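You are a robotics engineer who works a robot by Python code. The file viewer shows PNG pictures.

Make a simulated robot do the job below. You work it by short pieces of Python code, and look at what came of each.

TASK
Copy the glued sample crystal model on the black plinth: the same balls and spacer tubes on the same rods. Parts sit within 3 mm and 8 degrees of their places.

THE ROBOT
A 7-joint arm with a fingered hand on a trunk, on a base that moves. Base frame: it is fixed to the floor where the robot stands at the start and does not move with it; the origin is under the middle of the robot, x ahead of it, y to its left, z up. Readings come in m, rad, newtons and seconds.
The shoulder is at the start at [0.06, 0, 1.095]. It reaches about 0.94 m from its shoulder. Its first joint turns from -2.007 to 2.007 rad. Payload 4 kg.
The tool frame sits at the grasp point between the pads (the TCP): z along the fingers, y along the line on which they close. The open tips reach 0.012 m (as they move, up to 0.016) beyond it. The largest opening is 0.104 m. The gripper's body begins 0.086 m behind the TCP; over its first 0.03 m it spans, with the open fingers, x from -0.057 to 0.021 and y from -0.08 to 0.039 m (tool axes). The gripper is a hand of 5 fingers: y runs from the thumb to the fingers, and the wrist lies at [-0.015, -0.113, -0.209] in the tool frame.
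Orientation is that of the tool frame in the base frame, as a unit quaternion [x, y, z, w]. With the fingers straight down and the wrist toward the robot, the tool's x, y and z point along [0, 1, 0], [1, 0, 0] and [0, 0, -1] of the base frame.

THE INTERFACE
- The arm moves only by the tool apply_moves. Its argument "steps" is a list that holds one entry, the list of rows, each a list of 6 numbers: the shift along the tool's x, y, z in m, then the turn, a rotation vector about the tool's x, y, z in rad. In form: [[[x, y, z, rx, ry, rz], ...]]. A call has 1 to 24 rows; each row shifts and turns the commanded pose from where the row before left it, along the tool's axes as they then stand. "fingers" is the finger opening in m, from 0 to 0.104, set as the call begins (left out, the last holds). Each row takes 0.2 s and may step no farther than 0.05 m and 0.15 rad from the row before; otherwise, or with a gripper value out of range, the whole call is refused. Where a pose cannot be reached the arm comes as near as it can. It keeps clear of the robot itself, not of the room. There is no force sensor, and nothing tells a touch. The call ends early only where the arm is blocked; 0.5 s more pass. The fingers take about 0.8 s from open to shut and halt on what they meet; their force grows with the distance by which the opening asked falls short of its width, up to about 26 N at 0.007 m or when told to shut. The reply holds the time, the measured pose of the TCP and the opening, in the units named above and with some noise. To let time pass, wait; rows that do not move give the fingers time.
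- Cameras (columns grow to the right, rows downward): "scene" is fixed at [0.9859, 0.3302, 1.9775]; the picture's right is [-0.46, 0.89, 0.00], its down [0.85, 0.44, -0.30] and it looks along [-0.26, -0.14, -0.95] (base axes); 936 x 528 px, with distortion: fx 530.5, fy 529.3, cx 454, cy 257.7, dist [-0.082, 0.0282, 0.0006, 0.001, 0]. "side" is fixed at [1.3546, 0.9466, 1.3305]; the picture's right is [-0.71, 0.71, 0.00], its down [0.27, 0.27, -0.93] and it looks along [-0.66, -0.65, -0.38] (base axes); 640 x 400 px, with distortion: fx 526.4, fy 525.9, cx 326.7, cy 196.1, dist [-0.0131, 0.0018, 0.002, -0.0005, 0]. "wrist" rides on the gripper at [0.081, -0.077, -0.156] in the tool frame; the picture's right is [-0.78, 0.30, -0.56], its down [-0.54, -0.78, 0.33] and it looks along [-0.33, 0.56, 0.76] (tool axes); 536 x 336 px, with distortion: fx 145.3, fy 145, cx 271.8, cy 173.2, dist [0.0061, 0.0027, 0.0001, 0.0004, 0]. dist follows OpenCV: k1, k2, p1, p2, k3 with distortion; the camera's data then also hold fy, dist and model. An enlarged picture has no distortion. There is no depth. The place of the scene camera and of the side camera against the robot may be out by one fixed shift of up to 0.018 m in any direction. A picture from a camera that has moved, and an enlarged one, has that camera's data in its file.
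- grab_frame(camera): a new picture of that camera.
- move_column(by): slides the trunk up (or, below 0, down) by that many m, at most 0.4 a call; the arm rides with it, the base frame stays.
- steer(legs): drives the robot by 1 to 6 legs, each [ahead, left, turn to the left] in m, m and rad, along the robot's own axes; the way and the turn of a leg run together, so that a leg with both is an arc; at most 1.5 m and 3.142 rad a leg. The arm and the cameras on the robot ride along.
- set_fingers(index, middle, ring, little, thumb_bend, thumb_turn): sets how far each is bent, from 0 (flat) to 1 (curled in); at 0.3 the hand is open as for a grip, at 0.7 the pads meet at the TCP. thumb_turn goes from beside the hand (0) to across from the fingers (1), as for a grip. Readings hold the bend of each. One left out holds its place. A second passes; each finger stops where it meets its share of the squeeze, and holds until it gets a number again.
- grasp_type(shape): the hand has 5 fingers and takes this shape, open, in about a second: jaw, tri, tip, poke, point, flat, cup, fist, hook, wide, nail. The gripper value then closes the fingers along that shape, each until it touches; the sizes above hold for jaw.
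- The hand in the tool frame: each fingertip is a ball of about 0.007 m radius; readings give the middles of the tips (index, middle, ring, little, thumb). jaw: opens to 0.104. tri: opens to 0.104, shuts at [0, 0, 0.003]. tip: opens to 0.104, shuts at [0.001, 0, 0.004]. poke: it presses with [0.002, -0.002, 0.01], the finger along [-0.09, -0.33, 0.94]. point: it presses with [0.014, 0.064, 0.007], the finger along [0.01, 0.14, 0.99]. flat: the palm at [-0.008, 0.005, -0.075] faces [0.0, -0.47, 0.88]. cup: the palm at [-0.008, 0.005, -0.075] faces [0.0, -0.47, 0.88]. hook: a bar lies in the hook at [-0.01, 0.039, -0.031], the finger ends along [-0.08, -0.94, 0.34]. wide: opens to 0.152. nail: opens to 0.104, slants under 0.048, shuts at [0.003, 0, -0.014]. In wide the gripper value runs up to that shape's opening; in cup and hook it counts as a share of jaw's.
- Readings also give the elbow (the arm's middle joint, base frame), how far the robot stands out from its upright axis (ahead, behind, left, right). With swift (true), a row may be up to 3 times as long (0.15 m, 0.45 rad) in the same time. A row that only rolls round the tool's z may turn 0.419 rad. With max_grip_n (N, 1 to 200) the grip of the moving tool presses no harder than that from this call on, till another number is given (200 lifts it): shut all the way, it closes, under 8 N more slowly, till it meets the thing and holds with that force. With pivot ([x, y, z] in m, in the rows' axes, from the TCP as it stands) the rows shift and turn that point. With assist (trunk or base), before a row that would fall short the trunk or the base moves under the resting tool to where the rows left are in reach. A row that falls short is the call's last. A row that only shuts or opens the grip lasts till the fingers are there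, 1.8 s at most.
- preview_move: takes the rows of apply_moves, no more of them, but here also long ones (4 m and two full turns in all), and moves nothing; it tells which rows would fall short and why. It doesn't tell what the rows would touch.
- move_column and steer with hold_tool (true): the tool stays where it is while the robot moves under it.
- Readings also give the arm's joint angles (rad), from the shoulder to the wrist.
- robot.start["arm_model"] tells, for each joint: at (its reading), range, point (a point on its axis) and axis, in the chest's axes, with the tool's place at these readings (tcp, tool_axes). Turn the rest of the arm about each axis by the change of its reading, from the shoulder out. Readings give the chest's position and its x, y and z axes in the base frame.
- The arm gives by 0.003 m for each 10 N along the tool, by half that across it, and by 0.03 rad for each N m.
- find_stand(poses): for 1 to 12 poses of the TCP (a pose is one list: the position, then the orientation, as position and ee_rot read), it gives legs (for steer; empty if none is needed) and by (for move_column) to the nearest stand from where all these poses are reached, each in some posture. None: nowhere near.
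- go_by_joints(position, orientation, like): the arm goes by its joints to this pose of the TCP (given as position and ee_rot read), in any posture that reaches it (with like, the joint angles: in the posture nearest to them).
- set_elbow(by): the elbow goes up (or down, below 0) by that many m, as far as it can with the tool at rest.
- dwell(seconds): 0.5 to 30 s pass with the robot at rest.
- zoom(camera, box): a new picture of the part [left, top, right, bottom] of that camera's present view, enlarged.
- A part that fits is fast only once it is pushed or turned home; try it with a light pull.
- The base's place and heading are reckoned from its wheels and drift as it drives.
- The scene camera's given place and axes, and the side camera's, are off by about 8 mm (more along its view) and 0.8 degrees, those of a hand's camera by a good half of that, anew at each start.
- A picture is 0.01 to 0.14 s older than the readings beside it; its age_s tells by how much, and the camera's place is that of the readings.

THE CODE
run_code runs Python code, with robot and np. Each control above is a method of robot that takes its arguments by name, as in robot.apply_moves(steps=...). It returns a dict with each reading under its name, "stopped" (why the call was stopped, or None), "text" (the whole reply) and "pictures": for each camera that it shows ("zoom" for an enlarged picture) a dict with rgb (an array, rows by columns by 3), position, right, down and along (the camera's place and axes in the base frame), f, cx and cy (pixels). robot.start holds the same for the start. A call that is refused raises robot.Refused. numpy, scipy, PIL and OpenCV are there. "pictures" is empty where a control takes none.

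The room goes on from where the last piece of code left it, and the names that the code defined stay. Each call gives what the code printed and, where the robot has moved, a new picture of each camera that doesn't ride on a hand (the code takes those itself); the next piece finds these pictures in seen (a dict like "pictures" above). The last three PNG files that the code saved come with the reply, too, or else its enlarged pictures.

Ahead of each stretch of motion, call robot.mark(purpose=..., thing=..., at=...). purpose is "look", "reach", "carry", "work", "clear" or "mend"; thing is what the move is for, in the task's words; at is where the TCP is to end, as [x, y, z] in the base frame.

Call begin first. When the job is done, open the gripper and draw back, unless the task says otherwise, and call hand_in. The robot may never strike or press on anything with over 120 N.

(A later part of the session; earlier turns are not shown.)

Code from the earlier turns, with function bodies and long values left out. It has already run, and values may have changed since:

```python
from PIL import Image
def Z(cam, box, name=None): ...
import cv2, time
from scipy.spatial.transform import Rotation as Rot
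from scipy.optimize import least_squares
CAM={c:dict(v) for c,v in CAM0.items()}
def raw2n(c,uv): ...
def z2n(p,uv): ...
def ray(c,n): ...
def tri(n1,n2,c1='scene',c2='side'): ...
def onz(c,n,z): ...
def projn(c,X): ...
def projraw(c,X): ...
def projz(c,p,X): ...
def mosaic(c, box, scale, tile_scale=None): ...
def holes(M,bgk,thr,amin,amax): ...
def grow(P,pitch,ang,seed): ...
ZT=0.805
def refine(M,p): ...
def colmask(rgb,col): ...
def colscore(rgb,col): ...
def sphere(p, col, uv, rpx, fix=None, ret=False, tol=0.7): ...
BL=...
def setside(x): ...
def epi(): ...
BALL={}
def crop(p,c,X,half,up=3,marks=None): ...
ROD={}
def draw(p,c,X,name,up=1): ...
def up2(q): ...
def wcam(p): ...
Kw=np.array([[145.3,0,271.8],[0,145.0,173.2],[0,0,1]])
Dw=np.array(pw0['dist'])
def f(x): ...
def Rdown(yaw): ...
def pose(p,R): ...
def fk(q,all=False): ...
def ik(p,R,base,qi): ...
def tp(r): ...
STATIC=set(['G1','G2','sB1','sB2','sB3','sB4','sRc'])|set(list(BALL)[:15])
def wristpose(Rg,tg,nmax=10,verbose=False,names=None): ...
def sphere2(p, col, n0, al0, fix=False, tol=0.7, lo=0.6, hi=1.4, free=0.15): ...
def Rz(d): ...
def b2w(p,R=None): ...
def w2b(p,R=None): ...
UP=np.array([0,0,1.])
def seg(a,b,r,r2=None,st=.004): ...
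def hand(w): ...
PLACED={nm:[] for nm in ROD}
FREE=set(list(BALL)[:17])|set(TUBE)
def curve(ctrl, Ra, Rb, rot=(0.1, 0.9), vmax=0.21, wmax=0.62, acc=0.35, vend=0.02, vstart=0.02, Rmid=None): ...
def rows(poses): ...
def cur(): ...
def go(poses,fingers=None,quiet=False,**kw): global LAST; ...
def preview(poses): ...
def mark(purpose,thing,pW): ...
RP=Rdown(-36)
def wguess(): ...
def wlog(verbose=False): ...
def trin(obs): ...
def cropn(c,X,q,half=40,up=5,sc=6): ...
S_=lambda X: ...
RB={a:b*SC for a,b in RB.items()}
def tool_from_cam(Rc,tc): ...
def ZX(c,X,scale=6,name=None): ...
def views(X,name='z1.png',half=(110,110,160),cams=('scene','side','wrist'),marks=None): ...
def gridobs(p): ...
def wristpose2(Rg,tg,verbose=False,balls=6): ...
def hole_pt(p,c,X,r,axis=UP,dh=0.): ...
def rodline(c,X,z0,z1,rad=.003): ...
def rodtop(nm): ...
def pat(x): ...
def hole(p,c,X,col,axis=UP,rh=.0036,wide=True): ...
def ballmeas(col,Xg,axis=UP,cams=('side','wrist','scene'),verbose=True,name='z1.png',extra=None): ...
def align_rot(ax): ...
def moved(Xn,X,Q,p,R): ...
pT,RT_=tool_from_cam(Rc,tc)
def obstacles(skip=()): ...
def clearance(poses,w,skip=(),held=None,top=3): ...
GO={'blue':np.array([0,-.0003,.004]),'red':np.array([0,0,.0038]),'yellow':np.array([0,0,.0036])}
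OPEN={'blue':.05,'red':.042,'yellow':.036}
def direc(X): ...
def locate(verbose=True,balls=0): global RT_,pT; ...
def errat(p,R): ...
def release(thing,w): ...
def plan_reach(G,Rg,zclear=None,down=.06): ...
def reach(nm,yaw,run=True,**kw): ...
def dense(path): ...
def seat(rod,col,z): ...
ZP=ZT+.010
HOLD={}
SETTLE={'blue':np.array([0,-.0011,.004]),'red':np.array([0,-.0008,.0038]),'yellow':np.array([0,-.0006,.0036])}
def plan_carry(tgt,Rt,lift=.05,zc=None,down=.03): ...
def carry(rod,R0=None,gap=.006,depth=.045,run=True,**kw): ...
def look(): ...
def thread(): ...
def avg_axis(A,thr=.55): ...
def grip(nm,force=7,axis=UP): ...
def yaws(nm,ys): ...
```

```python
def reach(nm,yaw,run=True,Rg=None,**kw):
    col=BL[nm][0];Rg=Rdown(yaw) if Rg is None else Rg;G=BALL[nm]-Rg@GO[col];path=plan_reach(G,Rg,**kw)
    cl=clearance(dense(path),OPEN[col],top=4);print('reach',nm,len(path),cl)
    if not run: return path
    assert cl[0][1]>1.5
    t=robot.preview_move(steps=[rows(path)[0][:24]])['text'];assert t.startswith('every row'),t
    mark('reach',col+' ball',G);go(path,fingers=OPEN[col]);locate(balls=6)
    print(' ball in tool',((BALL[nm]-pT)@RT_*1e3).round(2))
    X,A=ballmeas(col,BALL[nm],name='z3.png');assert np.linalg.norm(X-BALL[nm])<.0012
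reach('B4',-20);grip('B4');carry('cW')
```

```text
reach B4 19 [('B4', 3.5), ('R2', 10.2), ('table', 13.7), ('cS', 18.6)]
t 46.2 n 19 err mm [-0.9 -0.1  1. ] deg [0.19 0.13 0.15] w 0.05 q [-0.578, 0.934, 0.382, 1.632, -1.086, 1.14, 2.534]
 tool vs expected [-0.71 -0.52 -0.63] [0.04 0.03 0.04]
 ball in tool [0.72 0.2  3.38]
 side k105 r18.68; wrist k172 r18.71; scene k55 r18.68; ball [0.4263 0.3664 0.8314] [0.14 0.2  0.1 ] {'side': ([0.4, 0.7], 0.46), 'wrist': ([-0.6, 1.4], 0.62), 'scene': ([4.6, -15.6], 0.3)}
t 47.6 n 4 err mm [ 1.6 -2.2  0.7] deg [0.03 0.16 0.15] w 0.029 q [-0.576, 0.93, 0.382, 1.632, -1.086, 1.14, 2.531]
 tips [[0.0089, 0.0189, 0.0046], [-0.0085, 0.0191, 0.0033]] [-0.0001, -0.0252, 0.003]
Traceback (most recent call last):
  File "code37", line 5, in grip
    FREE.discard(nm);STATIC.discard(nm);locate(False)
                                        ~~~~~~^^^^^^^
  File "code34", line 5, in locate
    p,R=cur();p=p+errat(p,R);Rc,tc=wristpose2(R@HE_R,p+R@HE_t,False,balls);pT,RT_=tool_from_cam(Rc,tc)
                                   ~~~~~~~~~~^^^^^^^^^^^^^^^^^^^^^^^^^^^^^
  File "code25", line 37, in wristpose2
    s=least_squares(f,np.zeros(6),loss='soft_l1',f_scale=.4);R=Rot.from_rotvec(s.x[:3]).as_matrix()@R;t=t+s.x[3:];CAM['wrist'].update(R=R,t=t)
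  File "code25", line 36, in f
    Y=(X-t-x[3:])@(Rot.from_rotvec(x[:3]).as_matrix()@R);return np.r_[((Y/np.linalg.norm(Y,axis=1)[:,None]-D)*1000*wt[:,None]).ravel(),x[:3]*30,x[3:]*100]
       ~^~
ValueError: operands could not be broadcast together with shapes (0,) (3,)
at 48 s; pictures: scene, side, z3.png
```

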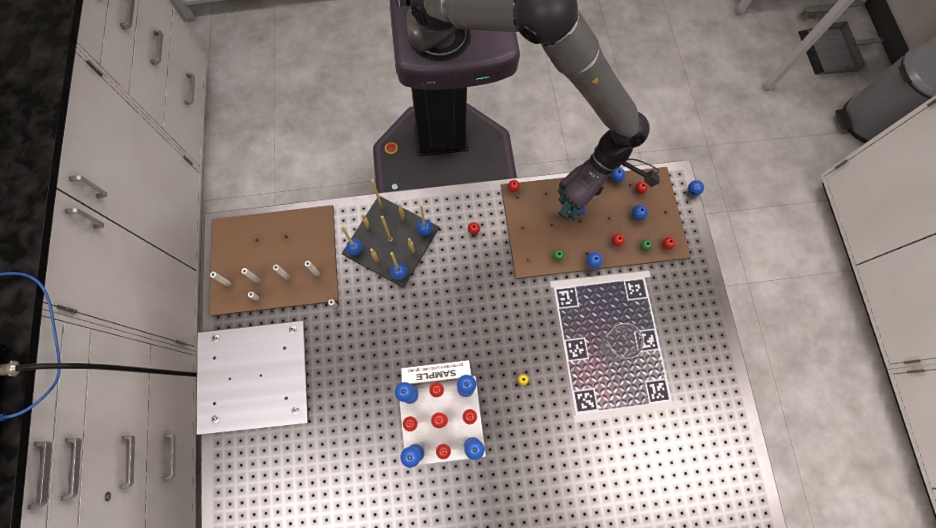

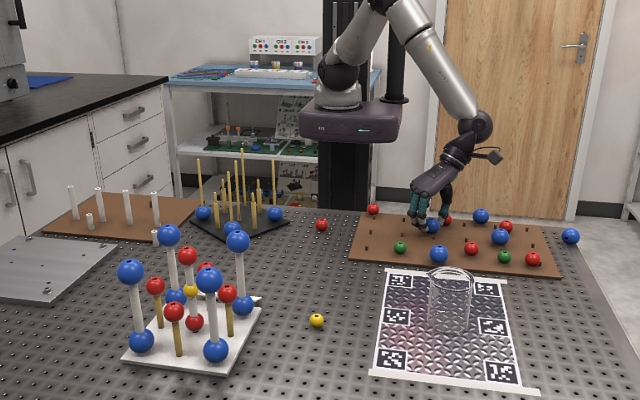

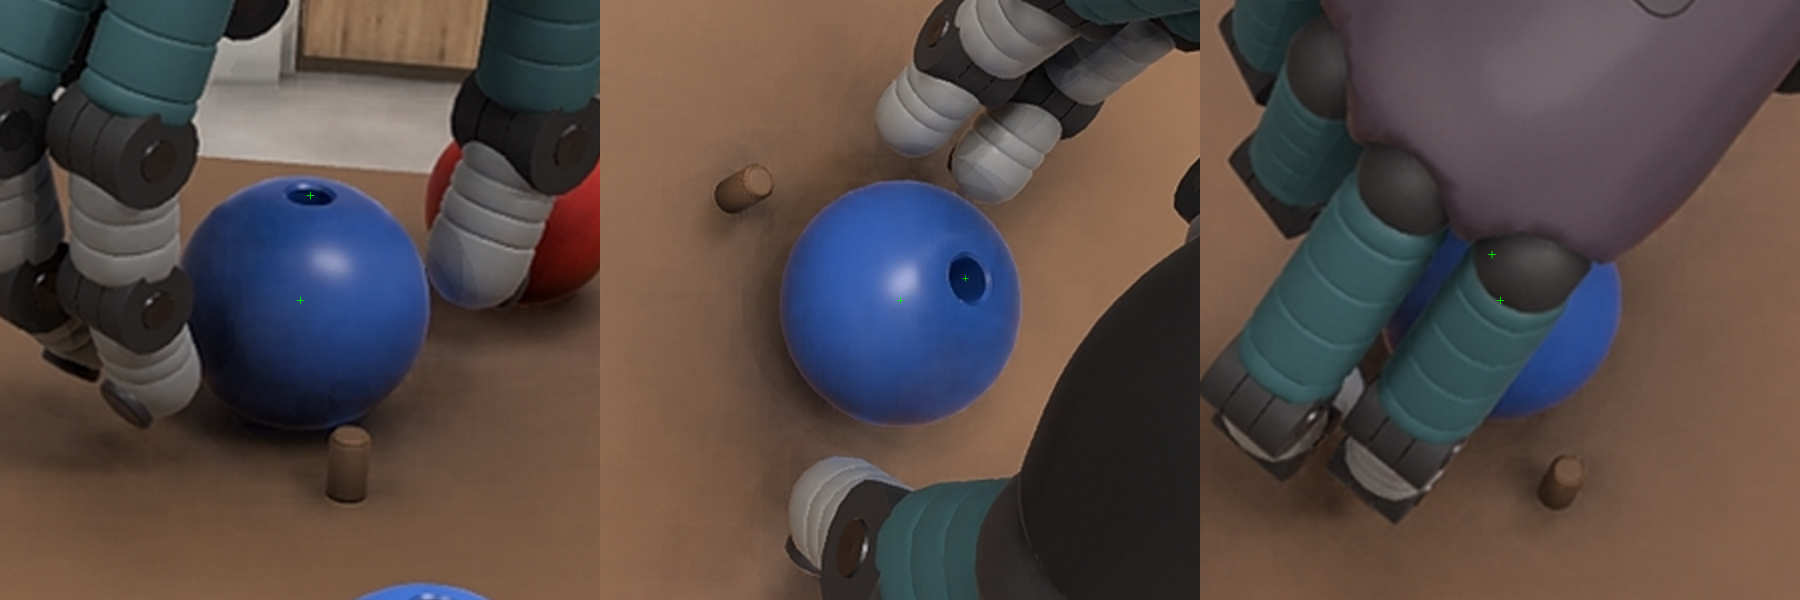

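```python
def wristpose2(Rg,tg,verbose=False,balls=0):
    CAM['wrist']=dict(R=Rg,t=tg,K=Kw,dist=Dw);bo={}
    ps=[Z('wrist',b) for b in ([40,20,250,150],[40,150,250,280],[170,60,380,190],[150,170,360,300])]
    if len(sum([gridobs(p) for p in ps],[]))<30: balls=8
    if balls:
        try: _,_,bo=wristpose(Rg,tg,balls)
        except Exception as e: pass
        if len(bo)<4: CAM['wrist'].update(R=Rg,t=tg)
    R,t=CAM['wrist']['R'],CAM['wrist']['t']
    for it in range(2):
        go_=sum([gridobs(p) for p in ps],[])
        if len(go_)+len(bo)<2: print(' ! no landmarks');CAM['wrist'].update(R=Rg,t=tg);return Rg,tg
        X=np.array([o[0] for o in go_]+[BALL[nm] for nm in bo]);n=np.array([o[1] for o in go_]+[s['n'] for s in bo.values()]);wt=np.r_[np.ones(len(go_)),2*np.ones(len(bo))]
        D=np.c_[n,np.ones(len(n))];D/=np.linalg.norm(D,axis=1)[:,None]
        def f(x):
            Y=(X-tg-x[3:])@(Rot.from_rotvec(x[:3]).as_matrix()@Rg);return np.r_[((Y/np.linalg.norm(Y,axis=1)[:,None]-D)*1000*wt[:,None]).ravel(),x[:3]*120,x[3:]*200]
        s=least_squares(f,np.r_[Rot.from_matrix(R@Rg.T).as_rotvec(),t-tg],loss='soft_l1',f_scale=.4);R=Rot.from_rotvec(s.x[:3]).as_matrix()@Rg;t=tg+s.x[3:];CAM['wrist'].update(R=R,t=t)
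    if verbose or (len(go_)<12 and len(bo)<4): print(' landmarks: holes',len(go_),'balls',list(bo))
    return R,t
def after_grip(nm,axis=UP):
    col=BL[nm][0];R=cur()[1];locate(False)
    X,A=ballmeas(col,BALL[nm],axis);print(' moved',((X-BALL[nm])*1e3).round(2),'in tool',((X-pT)@RT_*1e3).round(2))
    ax=A['wrist'][0] if A['wrist'][1]>.45 else axis
    if ax@axis>np.cos(np.radians(3)): ax=(ax+axis)/np.linalg.norm(ax+axis)
    HOLD.update(col=col,off=(X-pT)@RT_,ax=R.T@ax)
after_grip('B4');carry('cW')
```

```text
side k91 r18.68; wrist k156 r18.74; scene k49 r18.68; ball [0.4249 0.3668 0.8316] [0.3 0.3] {'side': ([-0.1, 1.1], 0.48), 'wrist': ([-0.3, 1.6], 0.62), 'scene': ([12.9, -15.8], 0.31)}
 moved [-1.22  0.52  0.36] in tool [ 0.28 -2.77  4.33]
carry cW 17 [('cW', 2.8), ('pegs', 21.1), ('R2', 27.2), ('table', 29.6)] [('eSW', 22.8), ('eNW', 41.3), ('C', 64.2)]
t 51.7 n 17 err mm [ 0.6 -1.6  1. ] deg [-0.3   0.06  0.14] w 0.0273 q [0.264, 0.12, -0.033, 2.25, -1.004, 0.588, 1.735]
 tool vs expected [-0.59 -0.05  0.95] [-0.24  0.21  0.11]
 side k133 r18.68; wrist k152 r18.72; scene k136 r18.68; ball [ 0.6308 -0.0491  0.9933] [0.27 0.38 0.12] {'side': ([-1.5, -2.1], 0.38), 'wrist': ([-0.2, 0.2], 0.73), 'scene': ([0.4, -0.2], 0.73)}
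 to rod [-0.93 -0.2  25.38] in tool [-0.   -2.95  4.58]
at 52 s; pictures: scene, side, z1.png
```

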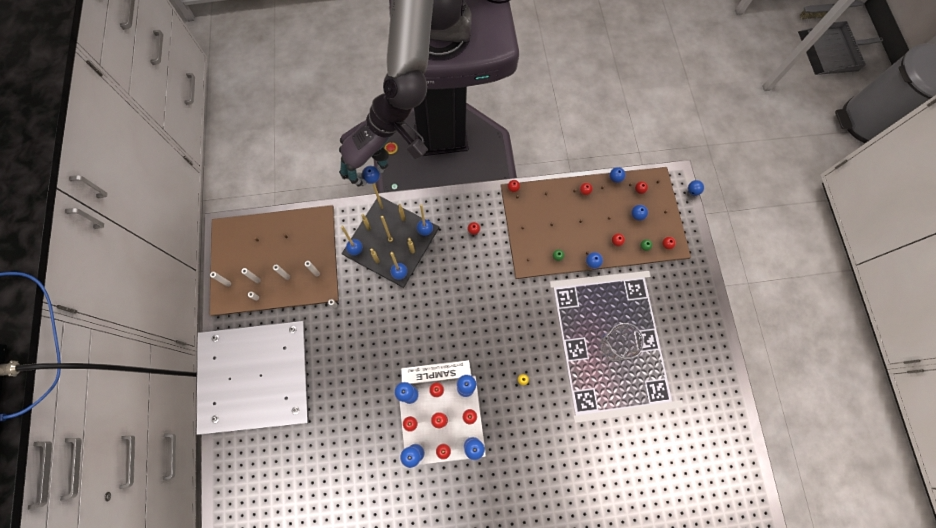

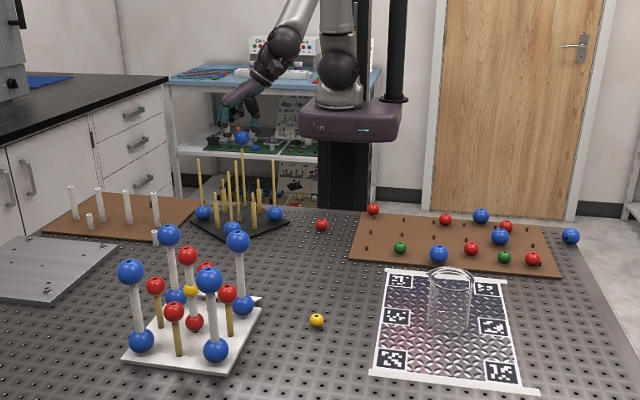

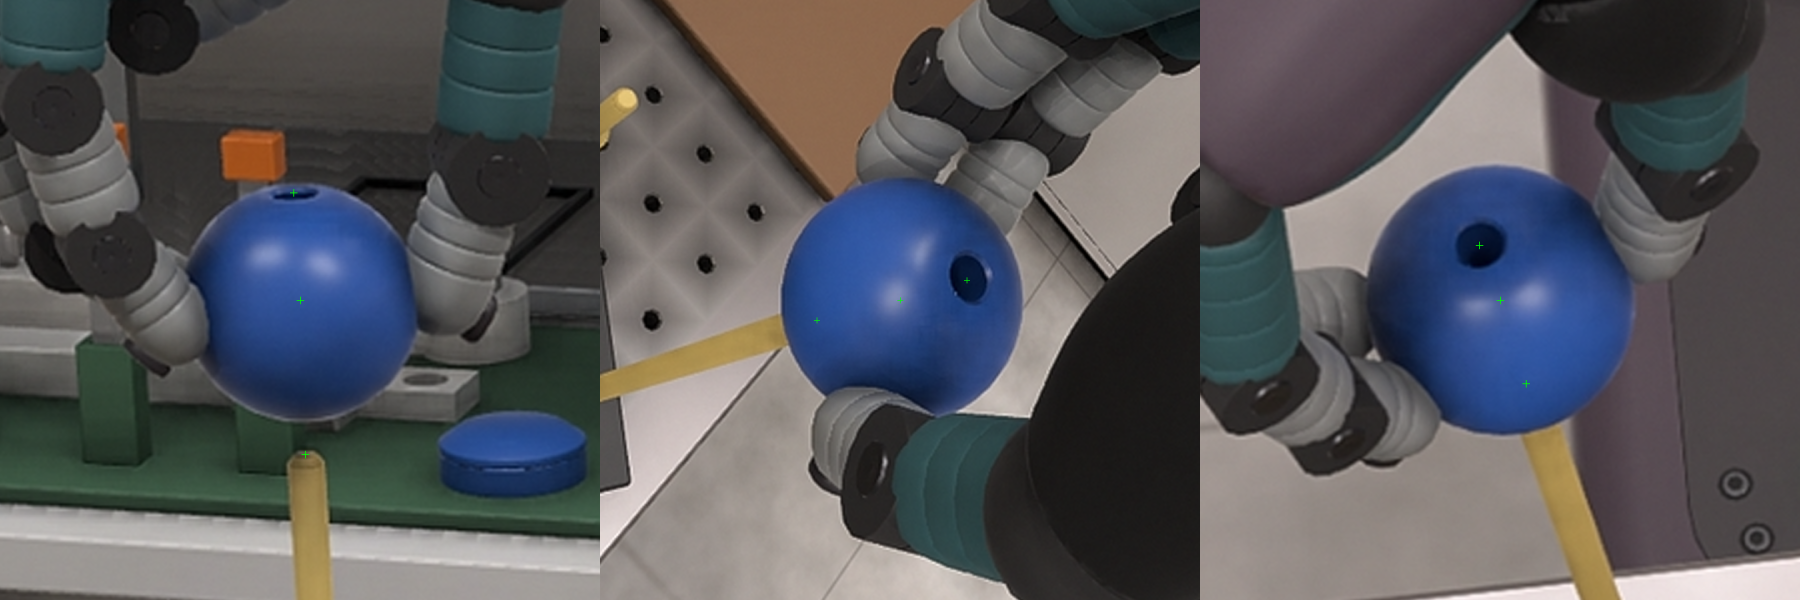

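```python
thread();release('blue ball',OPEN['red']);seat('cW','blue',ZP+.018)
reach('R0',-30);grip('R0');carry('C')
```

```text
t 54.4 n 9 err mm [-0.7 -1.5  1.9] deg [-0.1  -0.22  0.13] w 0.0273 q [0.251, 0.33, -0.045, 2.299, -1.41, 0.485, 2.218]
 threaded: off [-0.08  0.23 -0.23] in tool [-0.35 -2.61  4.66]
t 56.0 n 2 err mm [ 0.2 -1.8  1.7] deg [-0.1  -0.22  0.13] w 0.0415 q [0.25, 0.332, -0.045, 2.3, -1.415, 0.485, 2.224]
 seated cW blue [-0.21 -0.39 -0.31] height 27.7 [0.15 0.15]
reach R0 13 [('table', 1.4), ('R0', 5.4), ('cN', 12.4), ('cW', 15.7)]
Traceback (most recent call last):
  File "code40", line 3, in <module>
    reach('R0',-30);grip('R0');carry('C')
    ~~~~~^^^^^^^^^^
  File "code38", line 6, in reach
    assert cl[0][1]>1.5
           ^^^^^^^^^^^^
AssertionError
at 56 s; pictures: scene, side, z2.png
```

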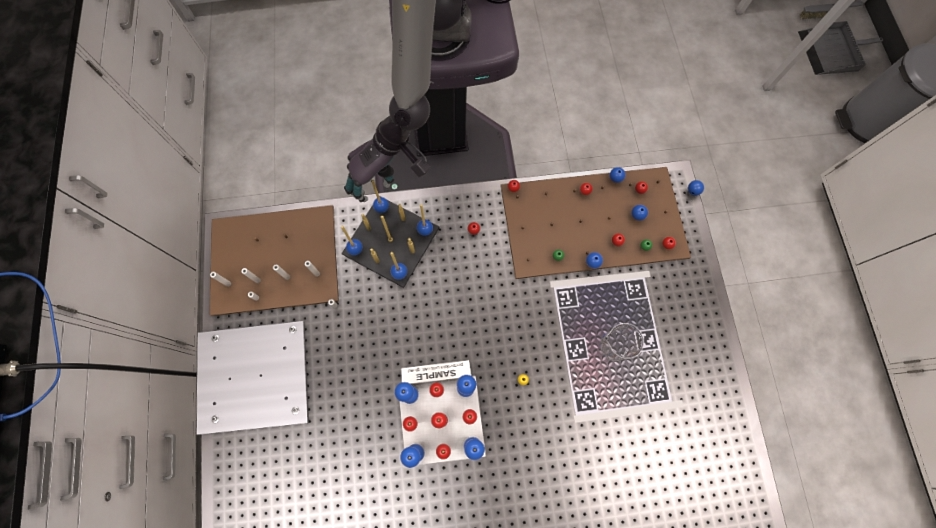

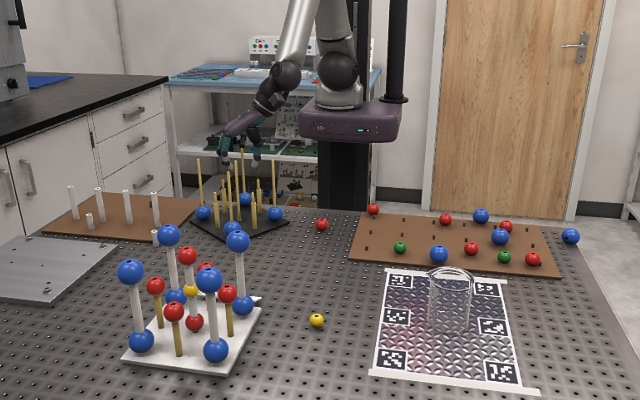

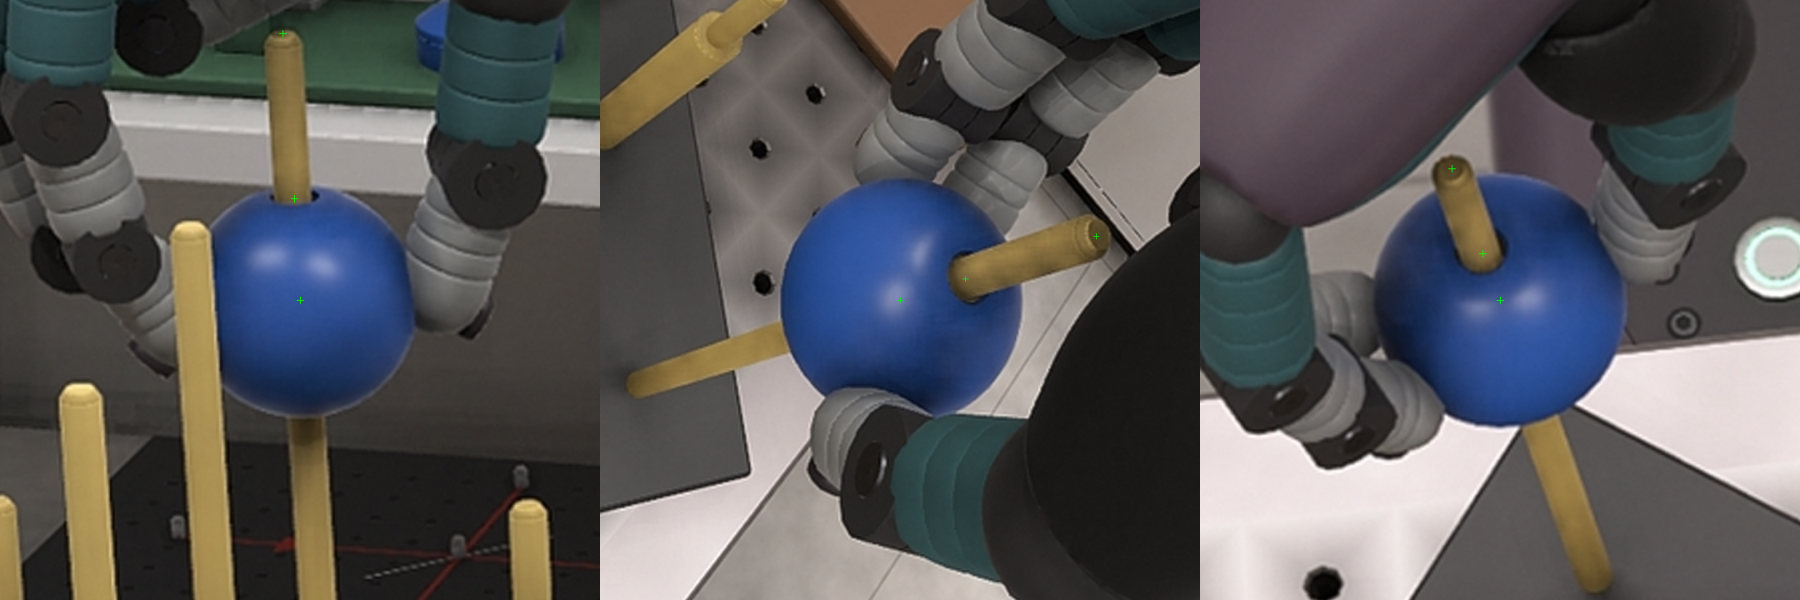

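```python
locate()
def hand(w):
    u=np.clip(w/.102,0,1);L=lambda c,o:np.array(c)*(1-u)+np.array(o)*u
    zt=.004;yt=w/2+.0072
    ch=[([(.0107,.03,-.08),L((.01,.031,-.034),(.01,.049,-.037)),L((.009,.02,-.011),(.009,.056,-.013)),(.009,yt,zt)],[.011,.011,.0095,.0073]),
        ([(-.01,.035,-.08),L((-.0095,.044,-.033),(-.0095,.065,-.042)),L((-.009,.025,-.010),(-.009,.067,-.012)),(-.009,yt,zt)],[.011,.011,.0095,.0073]),
        ([(-.031,.029,-.08),(-.031,.031,-.033),(-.028,.003,-.033),(-.025,-.007,-.056)],[.011,.011,.009,.007]),
        ([(-.048,.02,-.08),(-.047,.023,-.043),(-.042,0,-.04),(-.037,-.009,-.06)],[.01,.01,.009,.007]),
        ([(.003,-.04,-.1),L((.002,-.036,-.05),(.002,-.048,-.05)),L((0,-.022,-.018),(0,-.056,-.02)),(0,-yt,zt)],[.015,.013,.011,.008])]
    S=[seg(P[i],P[i+1],r[i],r[i+1]) for P,r in ch for i in range(3)]
    for m in [(.008,.025,-.085),(-.01,.028,-.085),(-.03,.024,-.085),(-.045,.016,-.085)]: S.append(seg(m,(m[0]*.6-.005,-.055,-.135),.014,.02,.008))
    S.append(seg((-.015,-.07,-.152),(-.015,-.113,-.209),.04,.05,.01));S.append(np.array([[.088,-.083,-.16,.028]]));S.append(seg((.088,-.083,-.16),(0,-.09,-.18),.008))
    return np.vstack(S)
def overlay(c,w,name,sc=3.2):
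    Hm=hand(w);Q=pT+Hm[:,:3]@RT_.T;p=ZX(c,pT+[0,0,.05],sc);im=cv2.resize(p['rgb'],None,fx=2,fy=2,interpolation=cv2.INTER_CUBIC)
    m=np.zeros(im.shape[:2],np.uint8);uv=projz(c,p,Q)*2;dz=(Q-CAM[c]['t'])@CAM[c]['R'][:,2]
    for q,d,r in zip(uv,dz,Hm[:,3]): cv2.circle(m,(int(q[0]),int(q[1])),int(r/d*p['f']*2),255,-1)
    cv2.drawContours(im,cv2.findContours(m,cv2.RETR_LIST,cv2.CHAIN_APPROX_NONE)[0],-1,(0,255,0),1);Image.fromarray(im).save(name)
overlay('side',.0415,'z1.png');overlay('scene',.0415,'z2.png',4.5)
```

```text
tool vs expected [-0.69  0.67 -0.67] [-0.1  -0.07  0.07]
at 56 s; pictures: z1.png, z2.png
```

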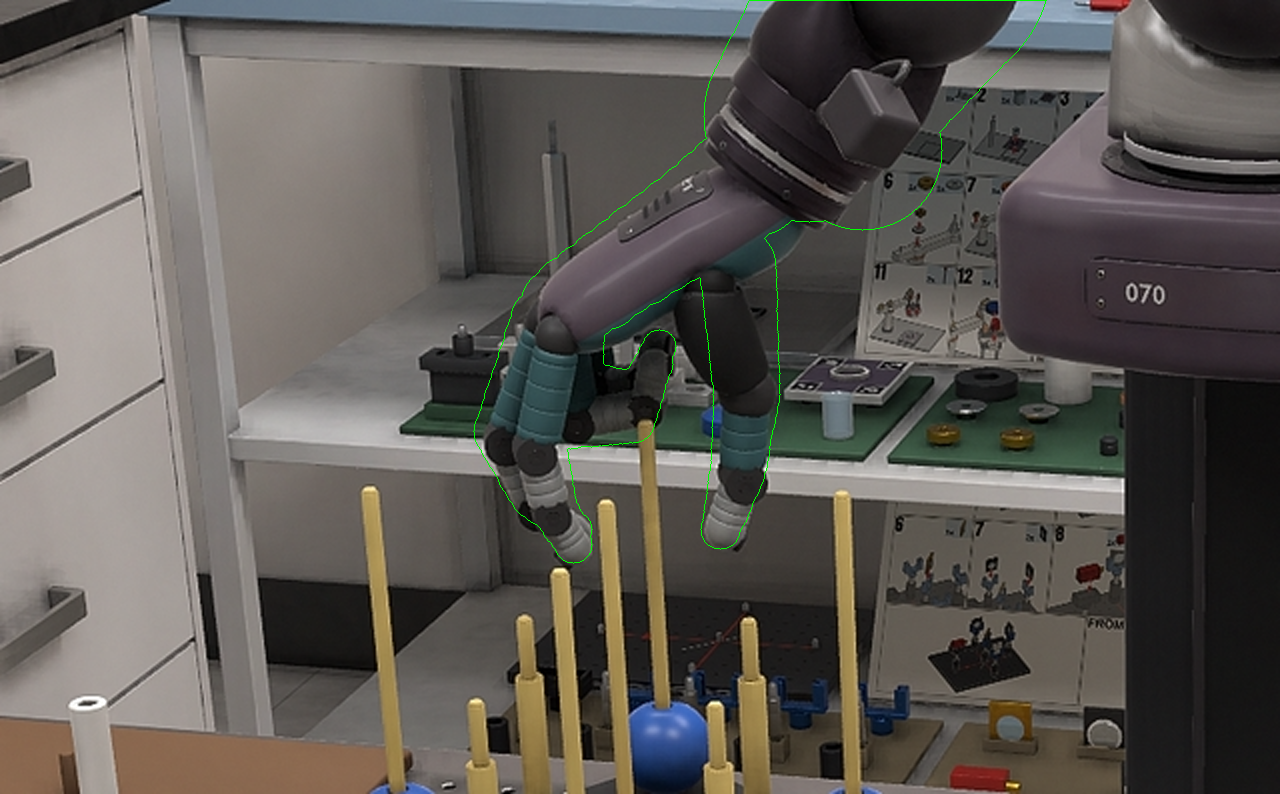

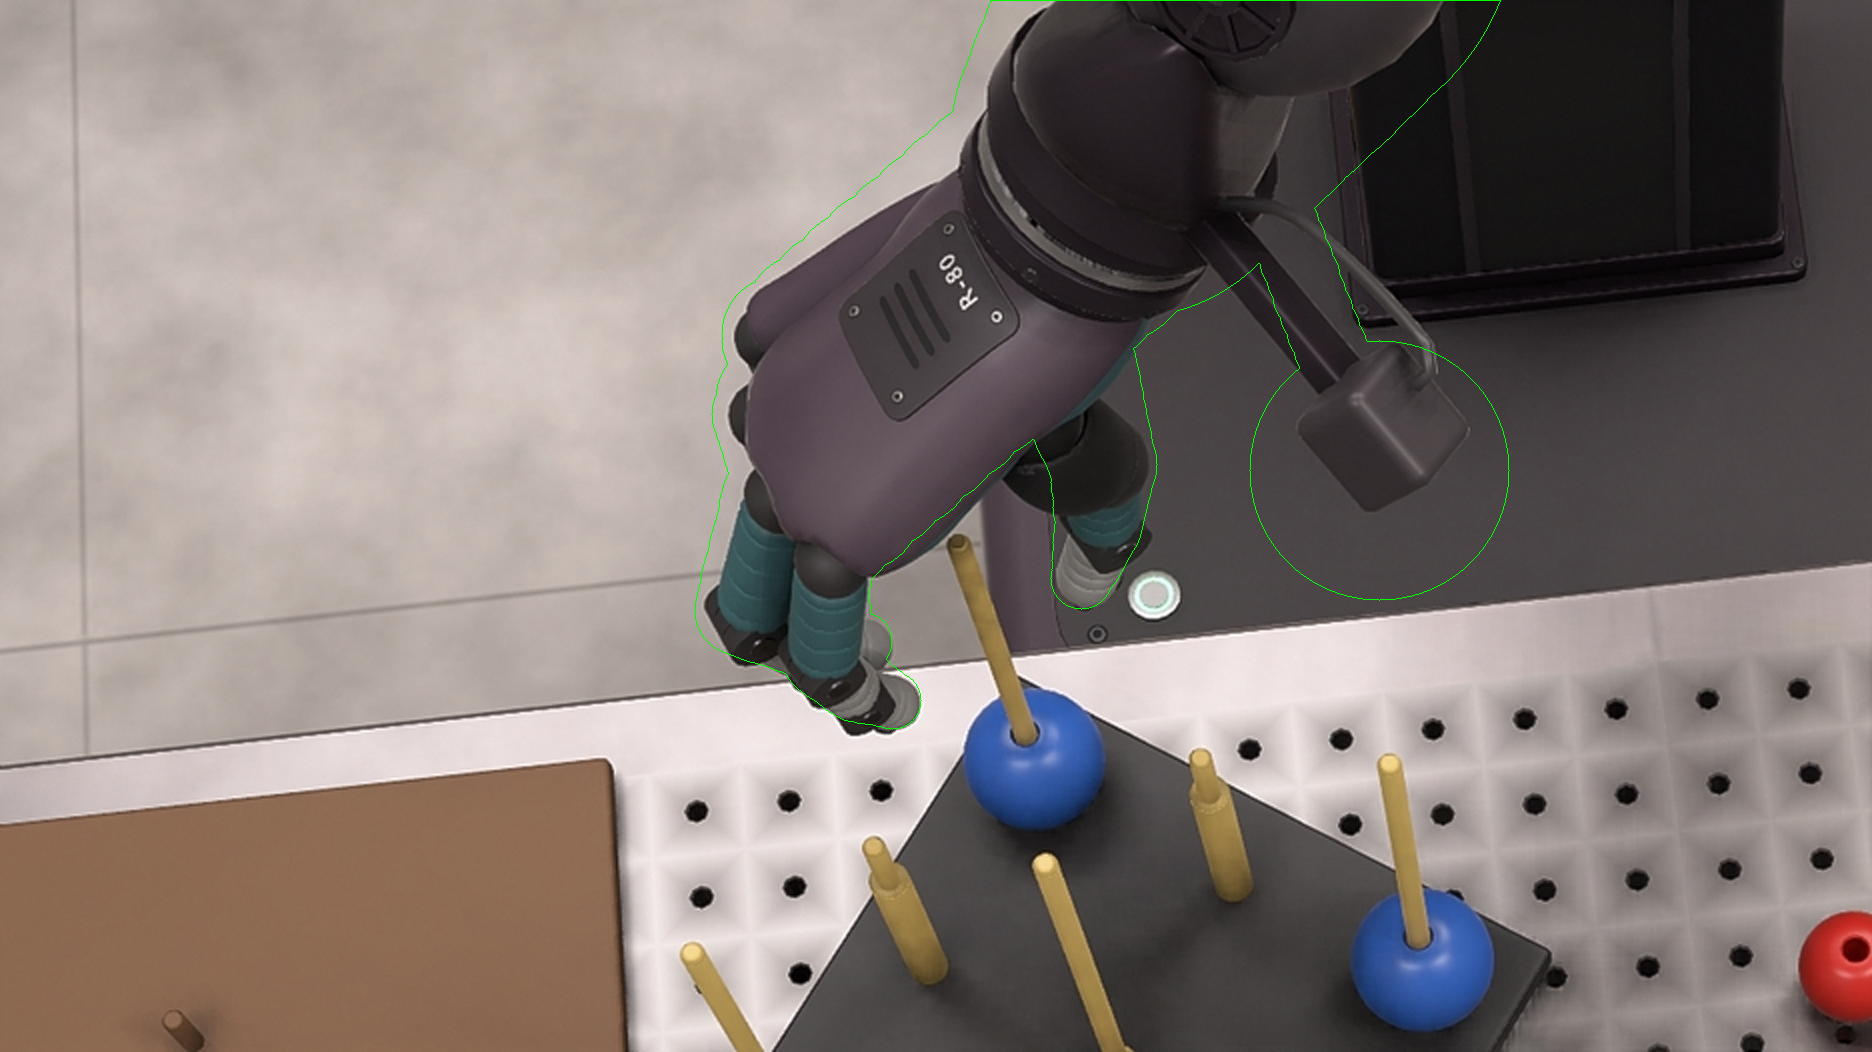

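```python
_hand=hand
def hand(w):
    return np.vstack([_hand(w),seg((.003,-.027,-.095),(.002,-.04,-.058),.016,.014),seg((0,-.05,-.122),(-.035,-.05,-.122),.018),seg((0,-.02,-.105),(-.035,-.02,-.105),.016)])
def grip(nm,force=7,axis=UP):
    col=BL[nm][0];p,R=cur();q=p+(BALL[nm]-RT_@GO[col]-pT);assert np.linalg.norm(q-p)<.005
    mark('reach',col+' ball',q);r=go([(q,R)]*4,fingers=0.0,max_grip_n=force);print(' tips',r['fingertips'][:2],r['fingertips'][4])
    FREE.discard(nm);STATIC.discard(nm);after_grip(nm,axis)
reach('R0',-30);grip('R0');carry('C')
```

```text
reach R0 13 [('table', 5.3), ('R0', 5.4), ('cN', 12.2), ('cW', 15.7)]
t 59.8 n 13 err mm [-1.  -0.6  1.5] deg [ 0.08  0.31 -0.12] w 0.0415 q [-0.208, 0.78, 0.166, 2.014, -1.314, 0.785, 2.613]
 tool vs expected [-0.08 -0.28 -0.39] [0.22 0.32 0.01]
 ball in tool [ 0.28 -0.04  3.41]
 side k135 r14.66; wrist k163 r14.76; scene k94 r14.66; ball [0.5785 0.1713 0.819 ] [0.1  0.16 0.12] {'side': ([0.4, 1.7], 0.4), 'wrist': ([-0.2, 1.6], 0.58), 'scene': ([-0.4, -0.7], 0.28)}
t 61.8 n 4 err mm [ 0.3 -1.   1.3] deg [ 0.04  0.16 -0.12] w 0.0204 q [-0.206, 0.78, 0.166, 2.012, -1.312, 0.785, 2.609]
 tips [[0.0087, 0.0139, 0.0037], [-0.009, 0.015, 0.0034]] [-0.0001, -0.0205, 0.0041]
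 side k96 r14.66; wrist k148 r14.78; scene k72 r14.66; ball [0.5776 0.1712 0.82  ] [0.08 0.2  0.21] {'side': ([-0.5, -0.1], 0.44), 'wrist': ([-1.3, 0.6], 0.57), 'scene': ([-2.7, 0.3], 0.21)}
 moved [-0.77  0.19  1.08] in tool [-0.71 -1.38  2.81]
carry C 12 [('C', 2.3), ('table', 20.5), ('cN', 33.3), ('cS', 44.4)] [('cS', 15.8), ('eSE', 24.0), ('cN', 30.5)]
t 64.9 n 12 err mm [ 1.6 -2.1  0.9] deg [-0.08  0.06  0.39] w 0.0204 q [0.255, 0.335, 0.079, 2.005, -0.974, 0.696, 1.772]
 tool vs expected [ 0.16  0.1  -0.71] [-0.11  0.05  0.27]
 side k133 r14.66; wrist k148 r14.75; scene k142 r14.66; ball [0.6932 0.0098 0.9831] [0.09 0.18 0.1 ] {'side': ([-1.6, -2.4], 0.39), 'wrist': ([-0.3, -0.6], 0.69), 'scene': ([0.2, -0.2], 0.76)}
 to rod [ 0.07 -0.08 19.44] in tool [-0.89 -1.34  3.32]
at 65 s; pictures: scene, side, z3.png, z1.png
```

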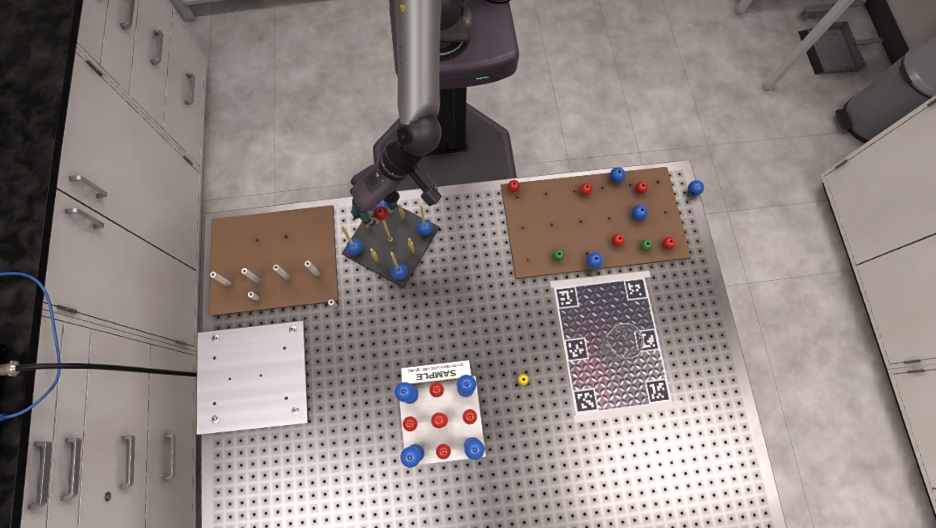

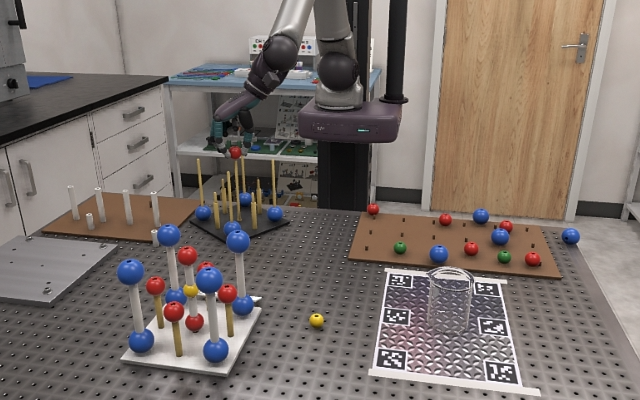

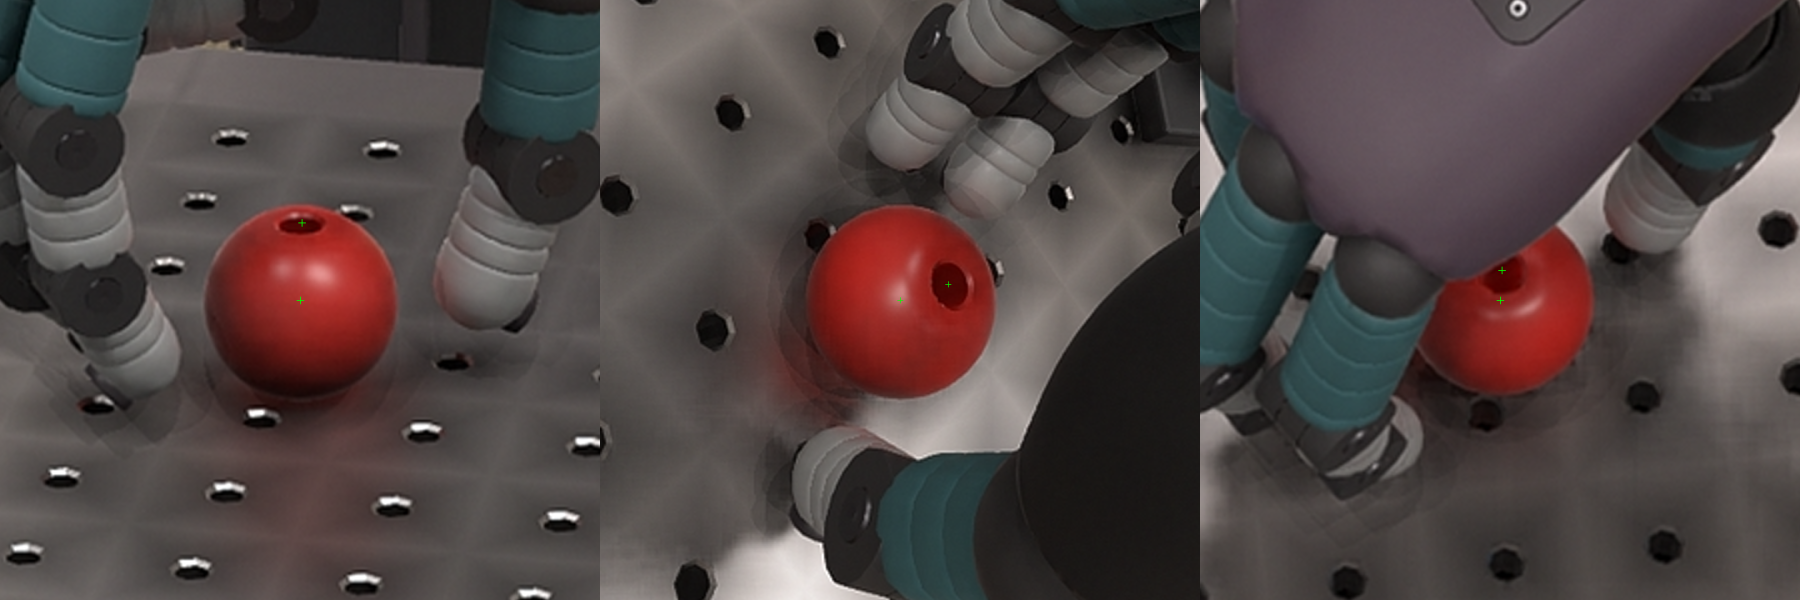

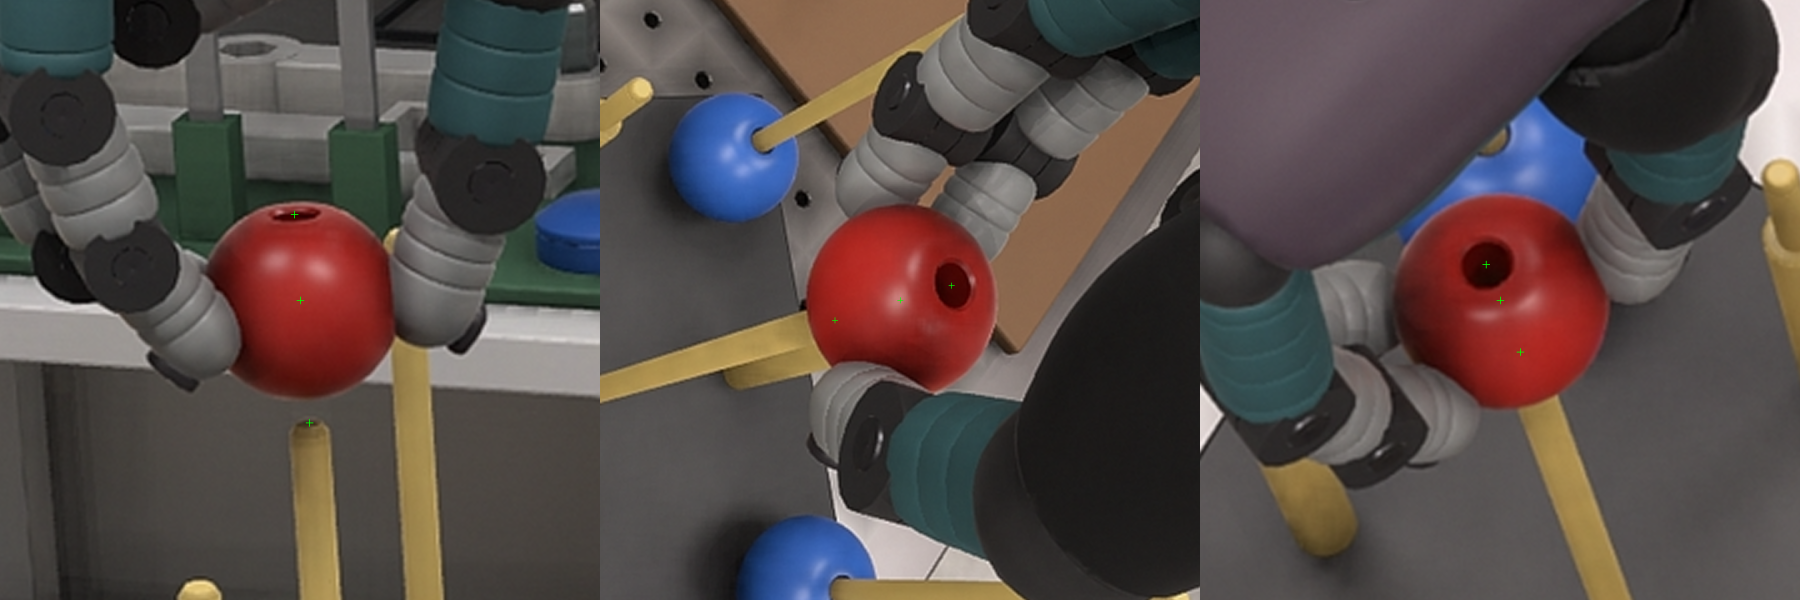

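```python
thread();release('red ball',OPEN['red']);seat('C','red',ZP+.0182)
for nm in ['eSW','eNW','eSE','eNE']:
    o=[]
    for yaw in range(-150,151,10):
        R=Rdown(yaw);G=np.r_[ROD[nm][:2],ZT+.091]-R@np.array([0,-.001,.0035]);c=min(clearance([(G+[0,0,z],R) for z in(0,.02,.04,.06)],w,skip=[nm])[0][1] for w in(.02,.034));o.append('%d:%.0f'%(yaw,c))
    print(nm,' '.join(o))
for nm in ['R1','R2','R3','R4','R5']: yaws(nm,range(-40,131,10))
```

```text
t 67.2 n 9 err mm [ 1.2 -1.2  0.5] deg [0.31 0.04 0.39] w 0.0197 q [0.209, 0.49, 0.028, 2.039, -1.185, 0.595, 2.04]
 threaded: off [-0.03  0.2   0.42] in tool [-1.12 -0.93  3.58]
t 68.9 n 2 err mm [ 1.4 -1.7  1. ] deg [0.31 0.04 0.39] w 0.0418 q [0.209, 0.49, 0.028, 2.039, -1.187, 0.593, 2.04]
 seated C red [ 0.42  0.19 -0.28] height 27.9 [0.14 0.14]
eSW -150:5 -140:2 -130:1 -120:-6 -110:-3 -100:3 -90:4 -80:5 -70:9 -60:15 -50:21 -40:15 -30:10 -20:7 -10:6 0:-2 10:-7 20:-1 30:5 40:2 50:1 60:-6 70:-3 80:3 90:-2 100:-7 110:-1 120:5 130:2 140:1 150:-6
eNW -150:15 -140:21 -130:15 -120:10 -110:7 -100:6 -90:-2 -80:-7 -70:-1 -60:5 -50:2 -40:1 -30:-6 -20:-3 -10:3 0:-2 10:-7 20:-1 30:5 40:2 50:1 60:-6 70:-3 80:3 90:-2 100:-7 110:-1 120:5 130:2 140:1 150:-6
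eSE -150:5 -140:2 -130:1 -120:-6 -110:-3 -100:3 -90:-2 -80:-7 -70:-1 -60:5 -50:2 -40:1 -30:-6 -20:-3 -10:3 0:4 10:5 20:9 30:15 40:21 50:15 60:10 70:7 80:6 90:-2 100:-7 110:-1 120:5 130:2 140:1 150:-6
eNE -150:5 -140:2 -130:1 -120:-6 -110:-3 -100:3 -90:-2 -80:-7 -70:-1 -60:5 -50:2 -40:1 -30:-6 -20:-3 -10:3 0:-2 10:-7 20:-1 30:5 40:2 50:1 60:-6 70:-3 80:3 90:4 100:5 110:9 120:15 130:21 140:15 150:10
R1 ['-40:pegs 22', '-30:pegs 18', '-20:pegs 14', '-10:pegs 11', '0:pegs 7', '10:pegs 3', '20:pegs 0', '30:pegs -1', '40:pegs 0', '50:pegs 2', '60:pegs -1', '70:pegs -1', '80:pegs 1', '90:pegs 4', '100:pegs 8', '110:pegs 12', '120:pegs 16', '130:pegs 20']
R2 ['-40:pegs -1', '-30:pegs 1', '-20:pegs 5', '-10:pegs 9', '0:pegs 13', '10:pegs 17', '20:pegs 21', '30:pegs 25', '40:pegs 23', '50:pegs 20', '60:pegs 16', '70:pegs 12', '80:pegs 8', '90:pegs 4', '100:pegs 0', '110:pegs -2', '120:pegs -3', '130:pegs -0']
R3 ['-40:pegs 8', '-30:pegs 12', '-20:B7 11', '-10:B7 8', '0:B7 6', '10:B7 4', '20:B7 0', '30:B7 -1', '40:B7 1', '50:B7 6', '60:pegs 4', '70:pegs 1', '80:pegs -2', '90:pegs -3', '100:pegs -2', '110:pegs 2', '120:pegs 5', '130:pegs 10']
R4 ['-40:B5 18', '-30:B5 15', '-20:B5 11', '-10:B5 10', '0:B5 11', '10:B5 15', '20:B5 19', '30:B5 20', '40:pegs 22', '50:pegs 23', '60:G2 22', '70:G2 18', '80:G2 14', '90:G2 13', '100:G2 11', '110:G2 7', '120:G2 6', '130:G2 8']
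R5 ['-40:G2 -3', '-30:G2 1', '-20:G2 5', '-10:pegs 8', '0:pegs 11', '10:pegs 14', '20:pegs 17', '30:pegs 19', '40:pegs 21', '50:pegs 18', '60:pegs 15', '70:pegs 13', '80:pegs 10', '90:pegs 8', '100:pegs 6', '110:G2 4', '120:G2 3', '130:G2 4']
at 69 s; pictures: scene, side, z2.png
```

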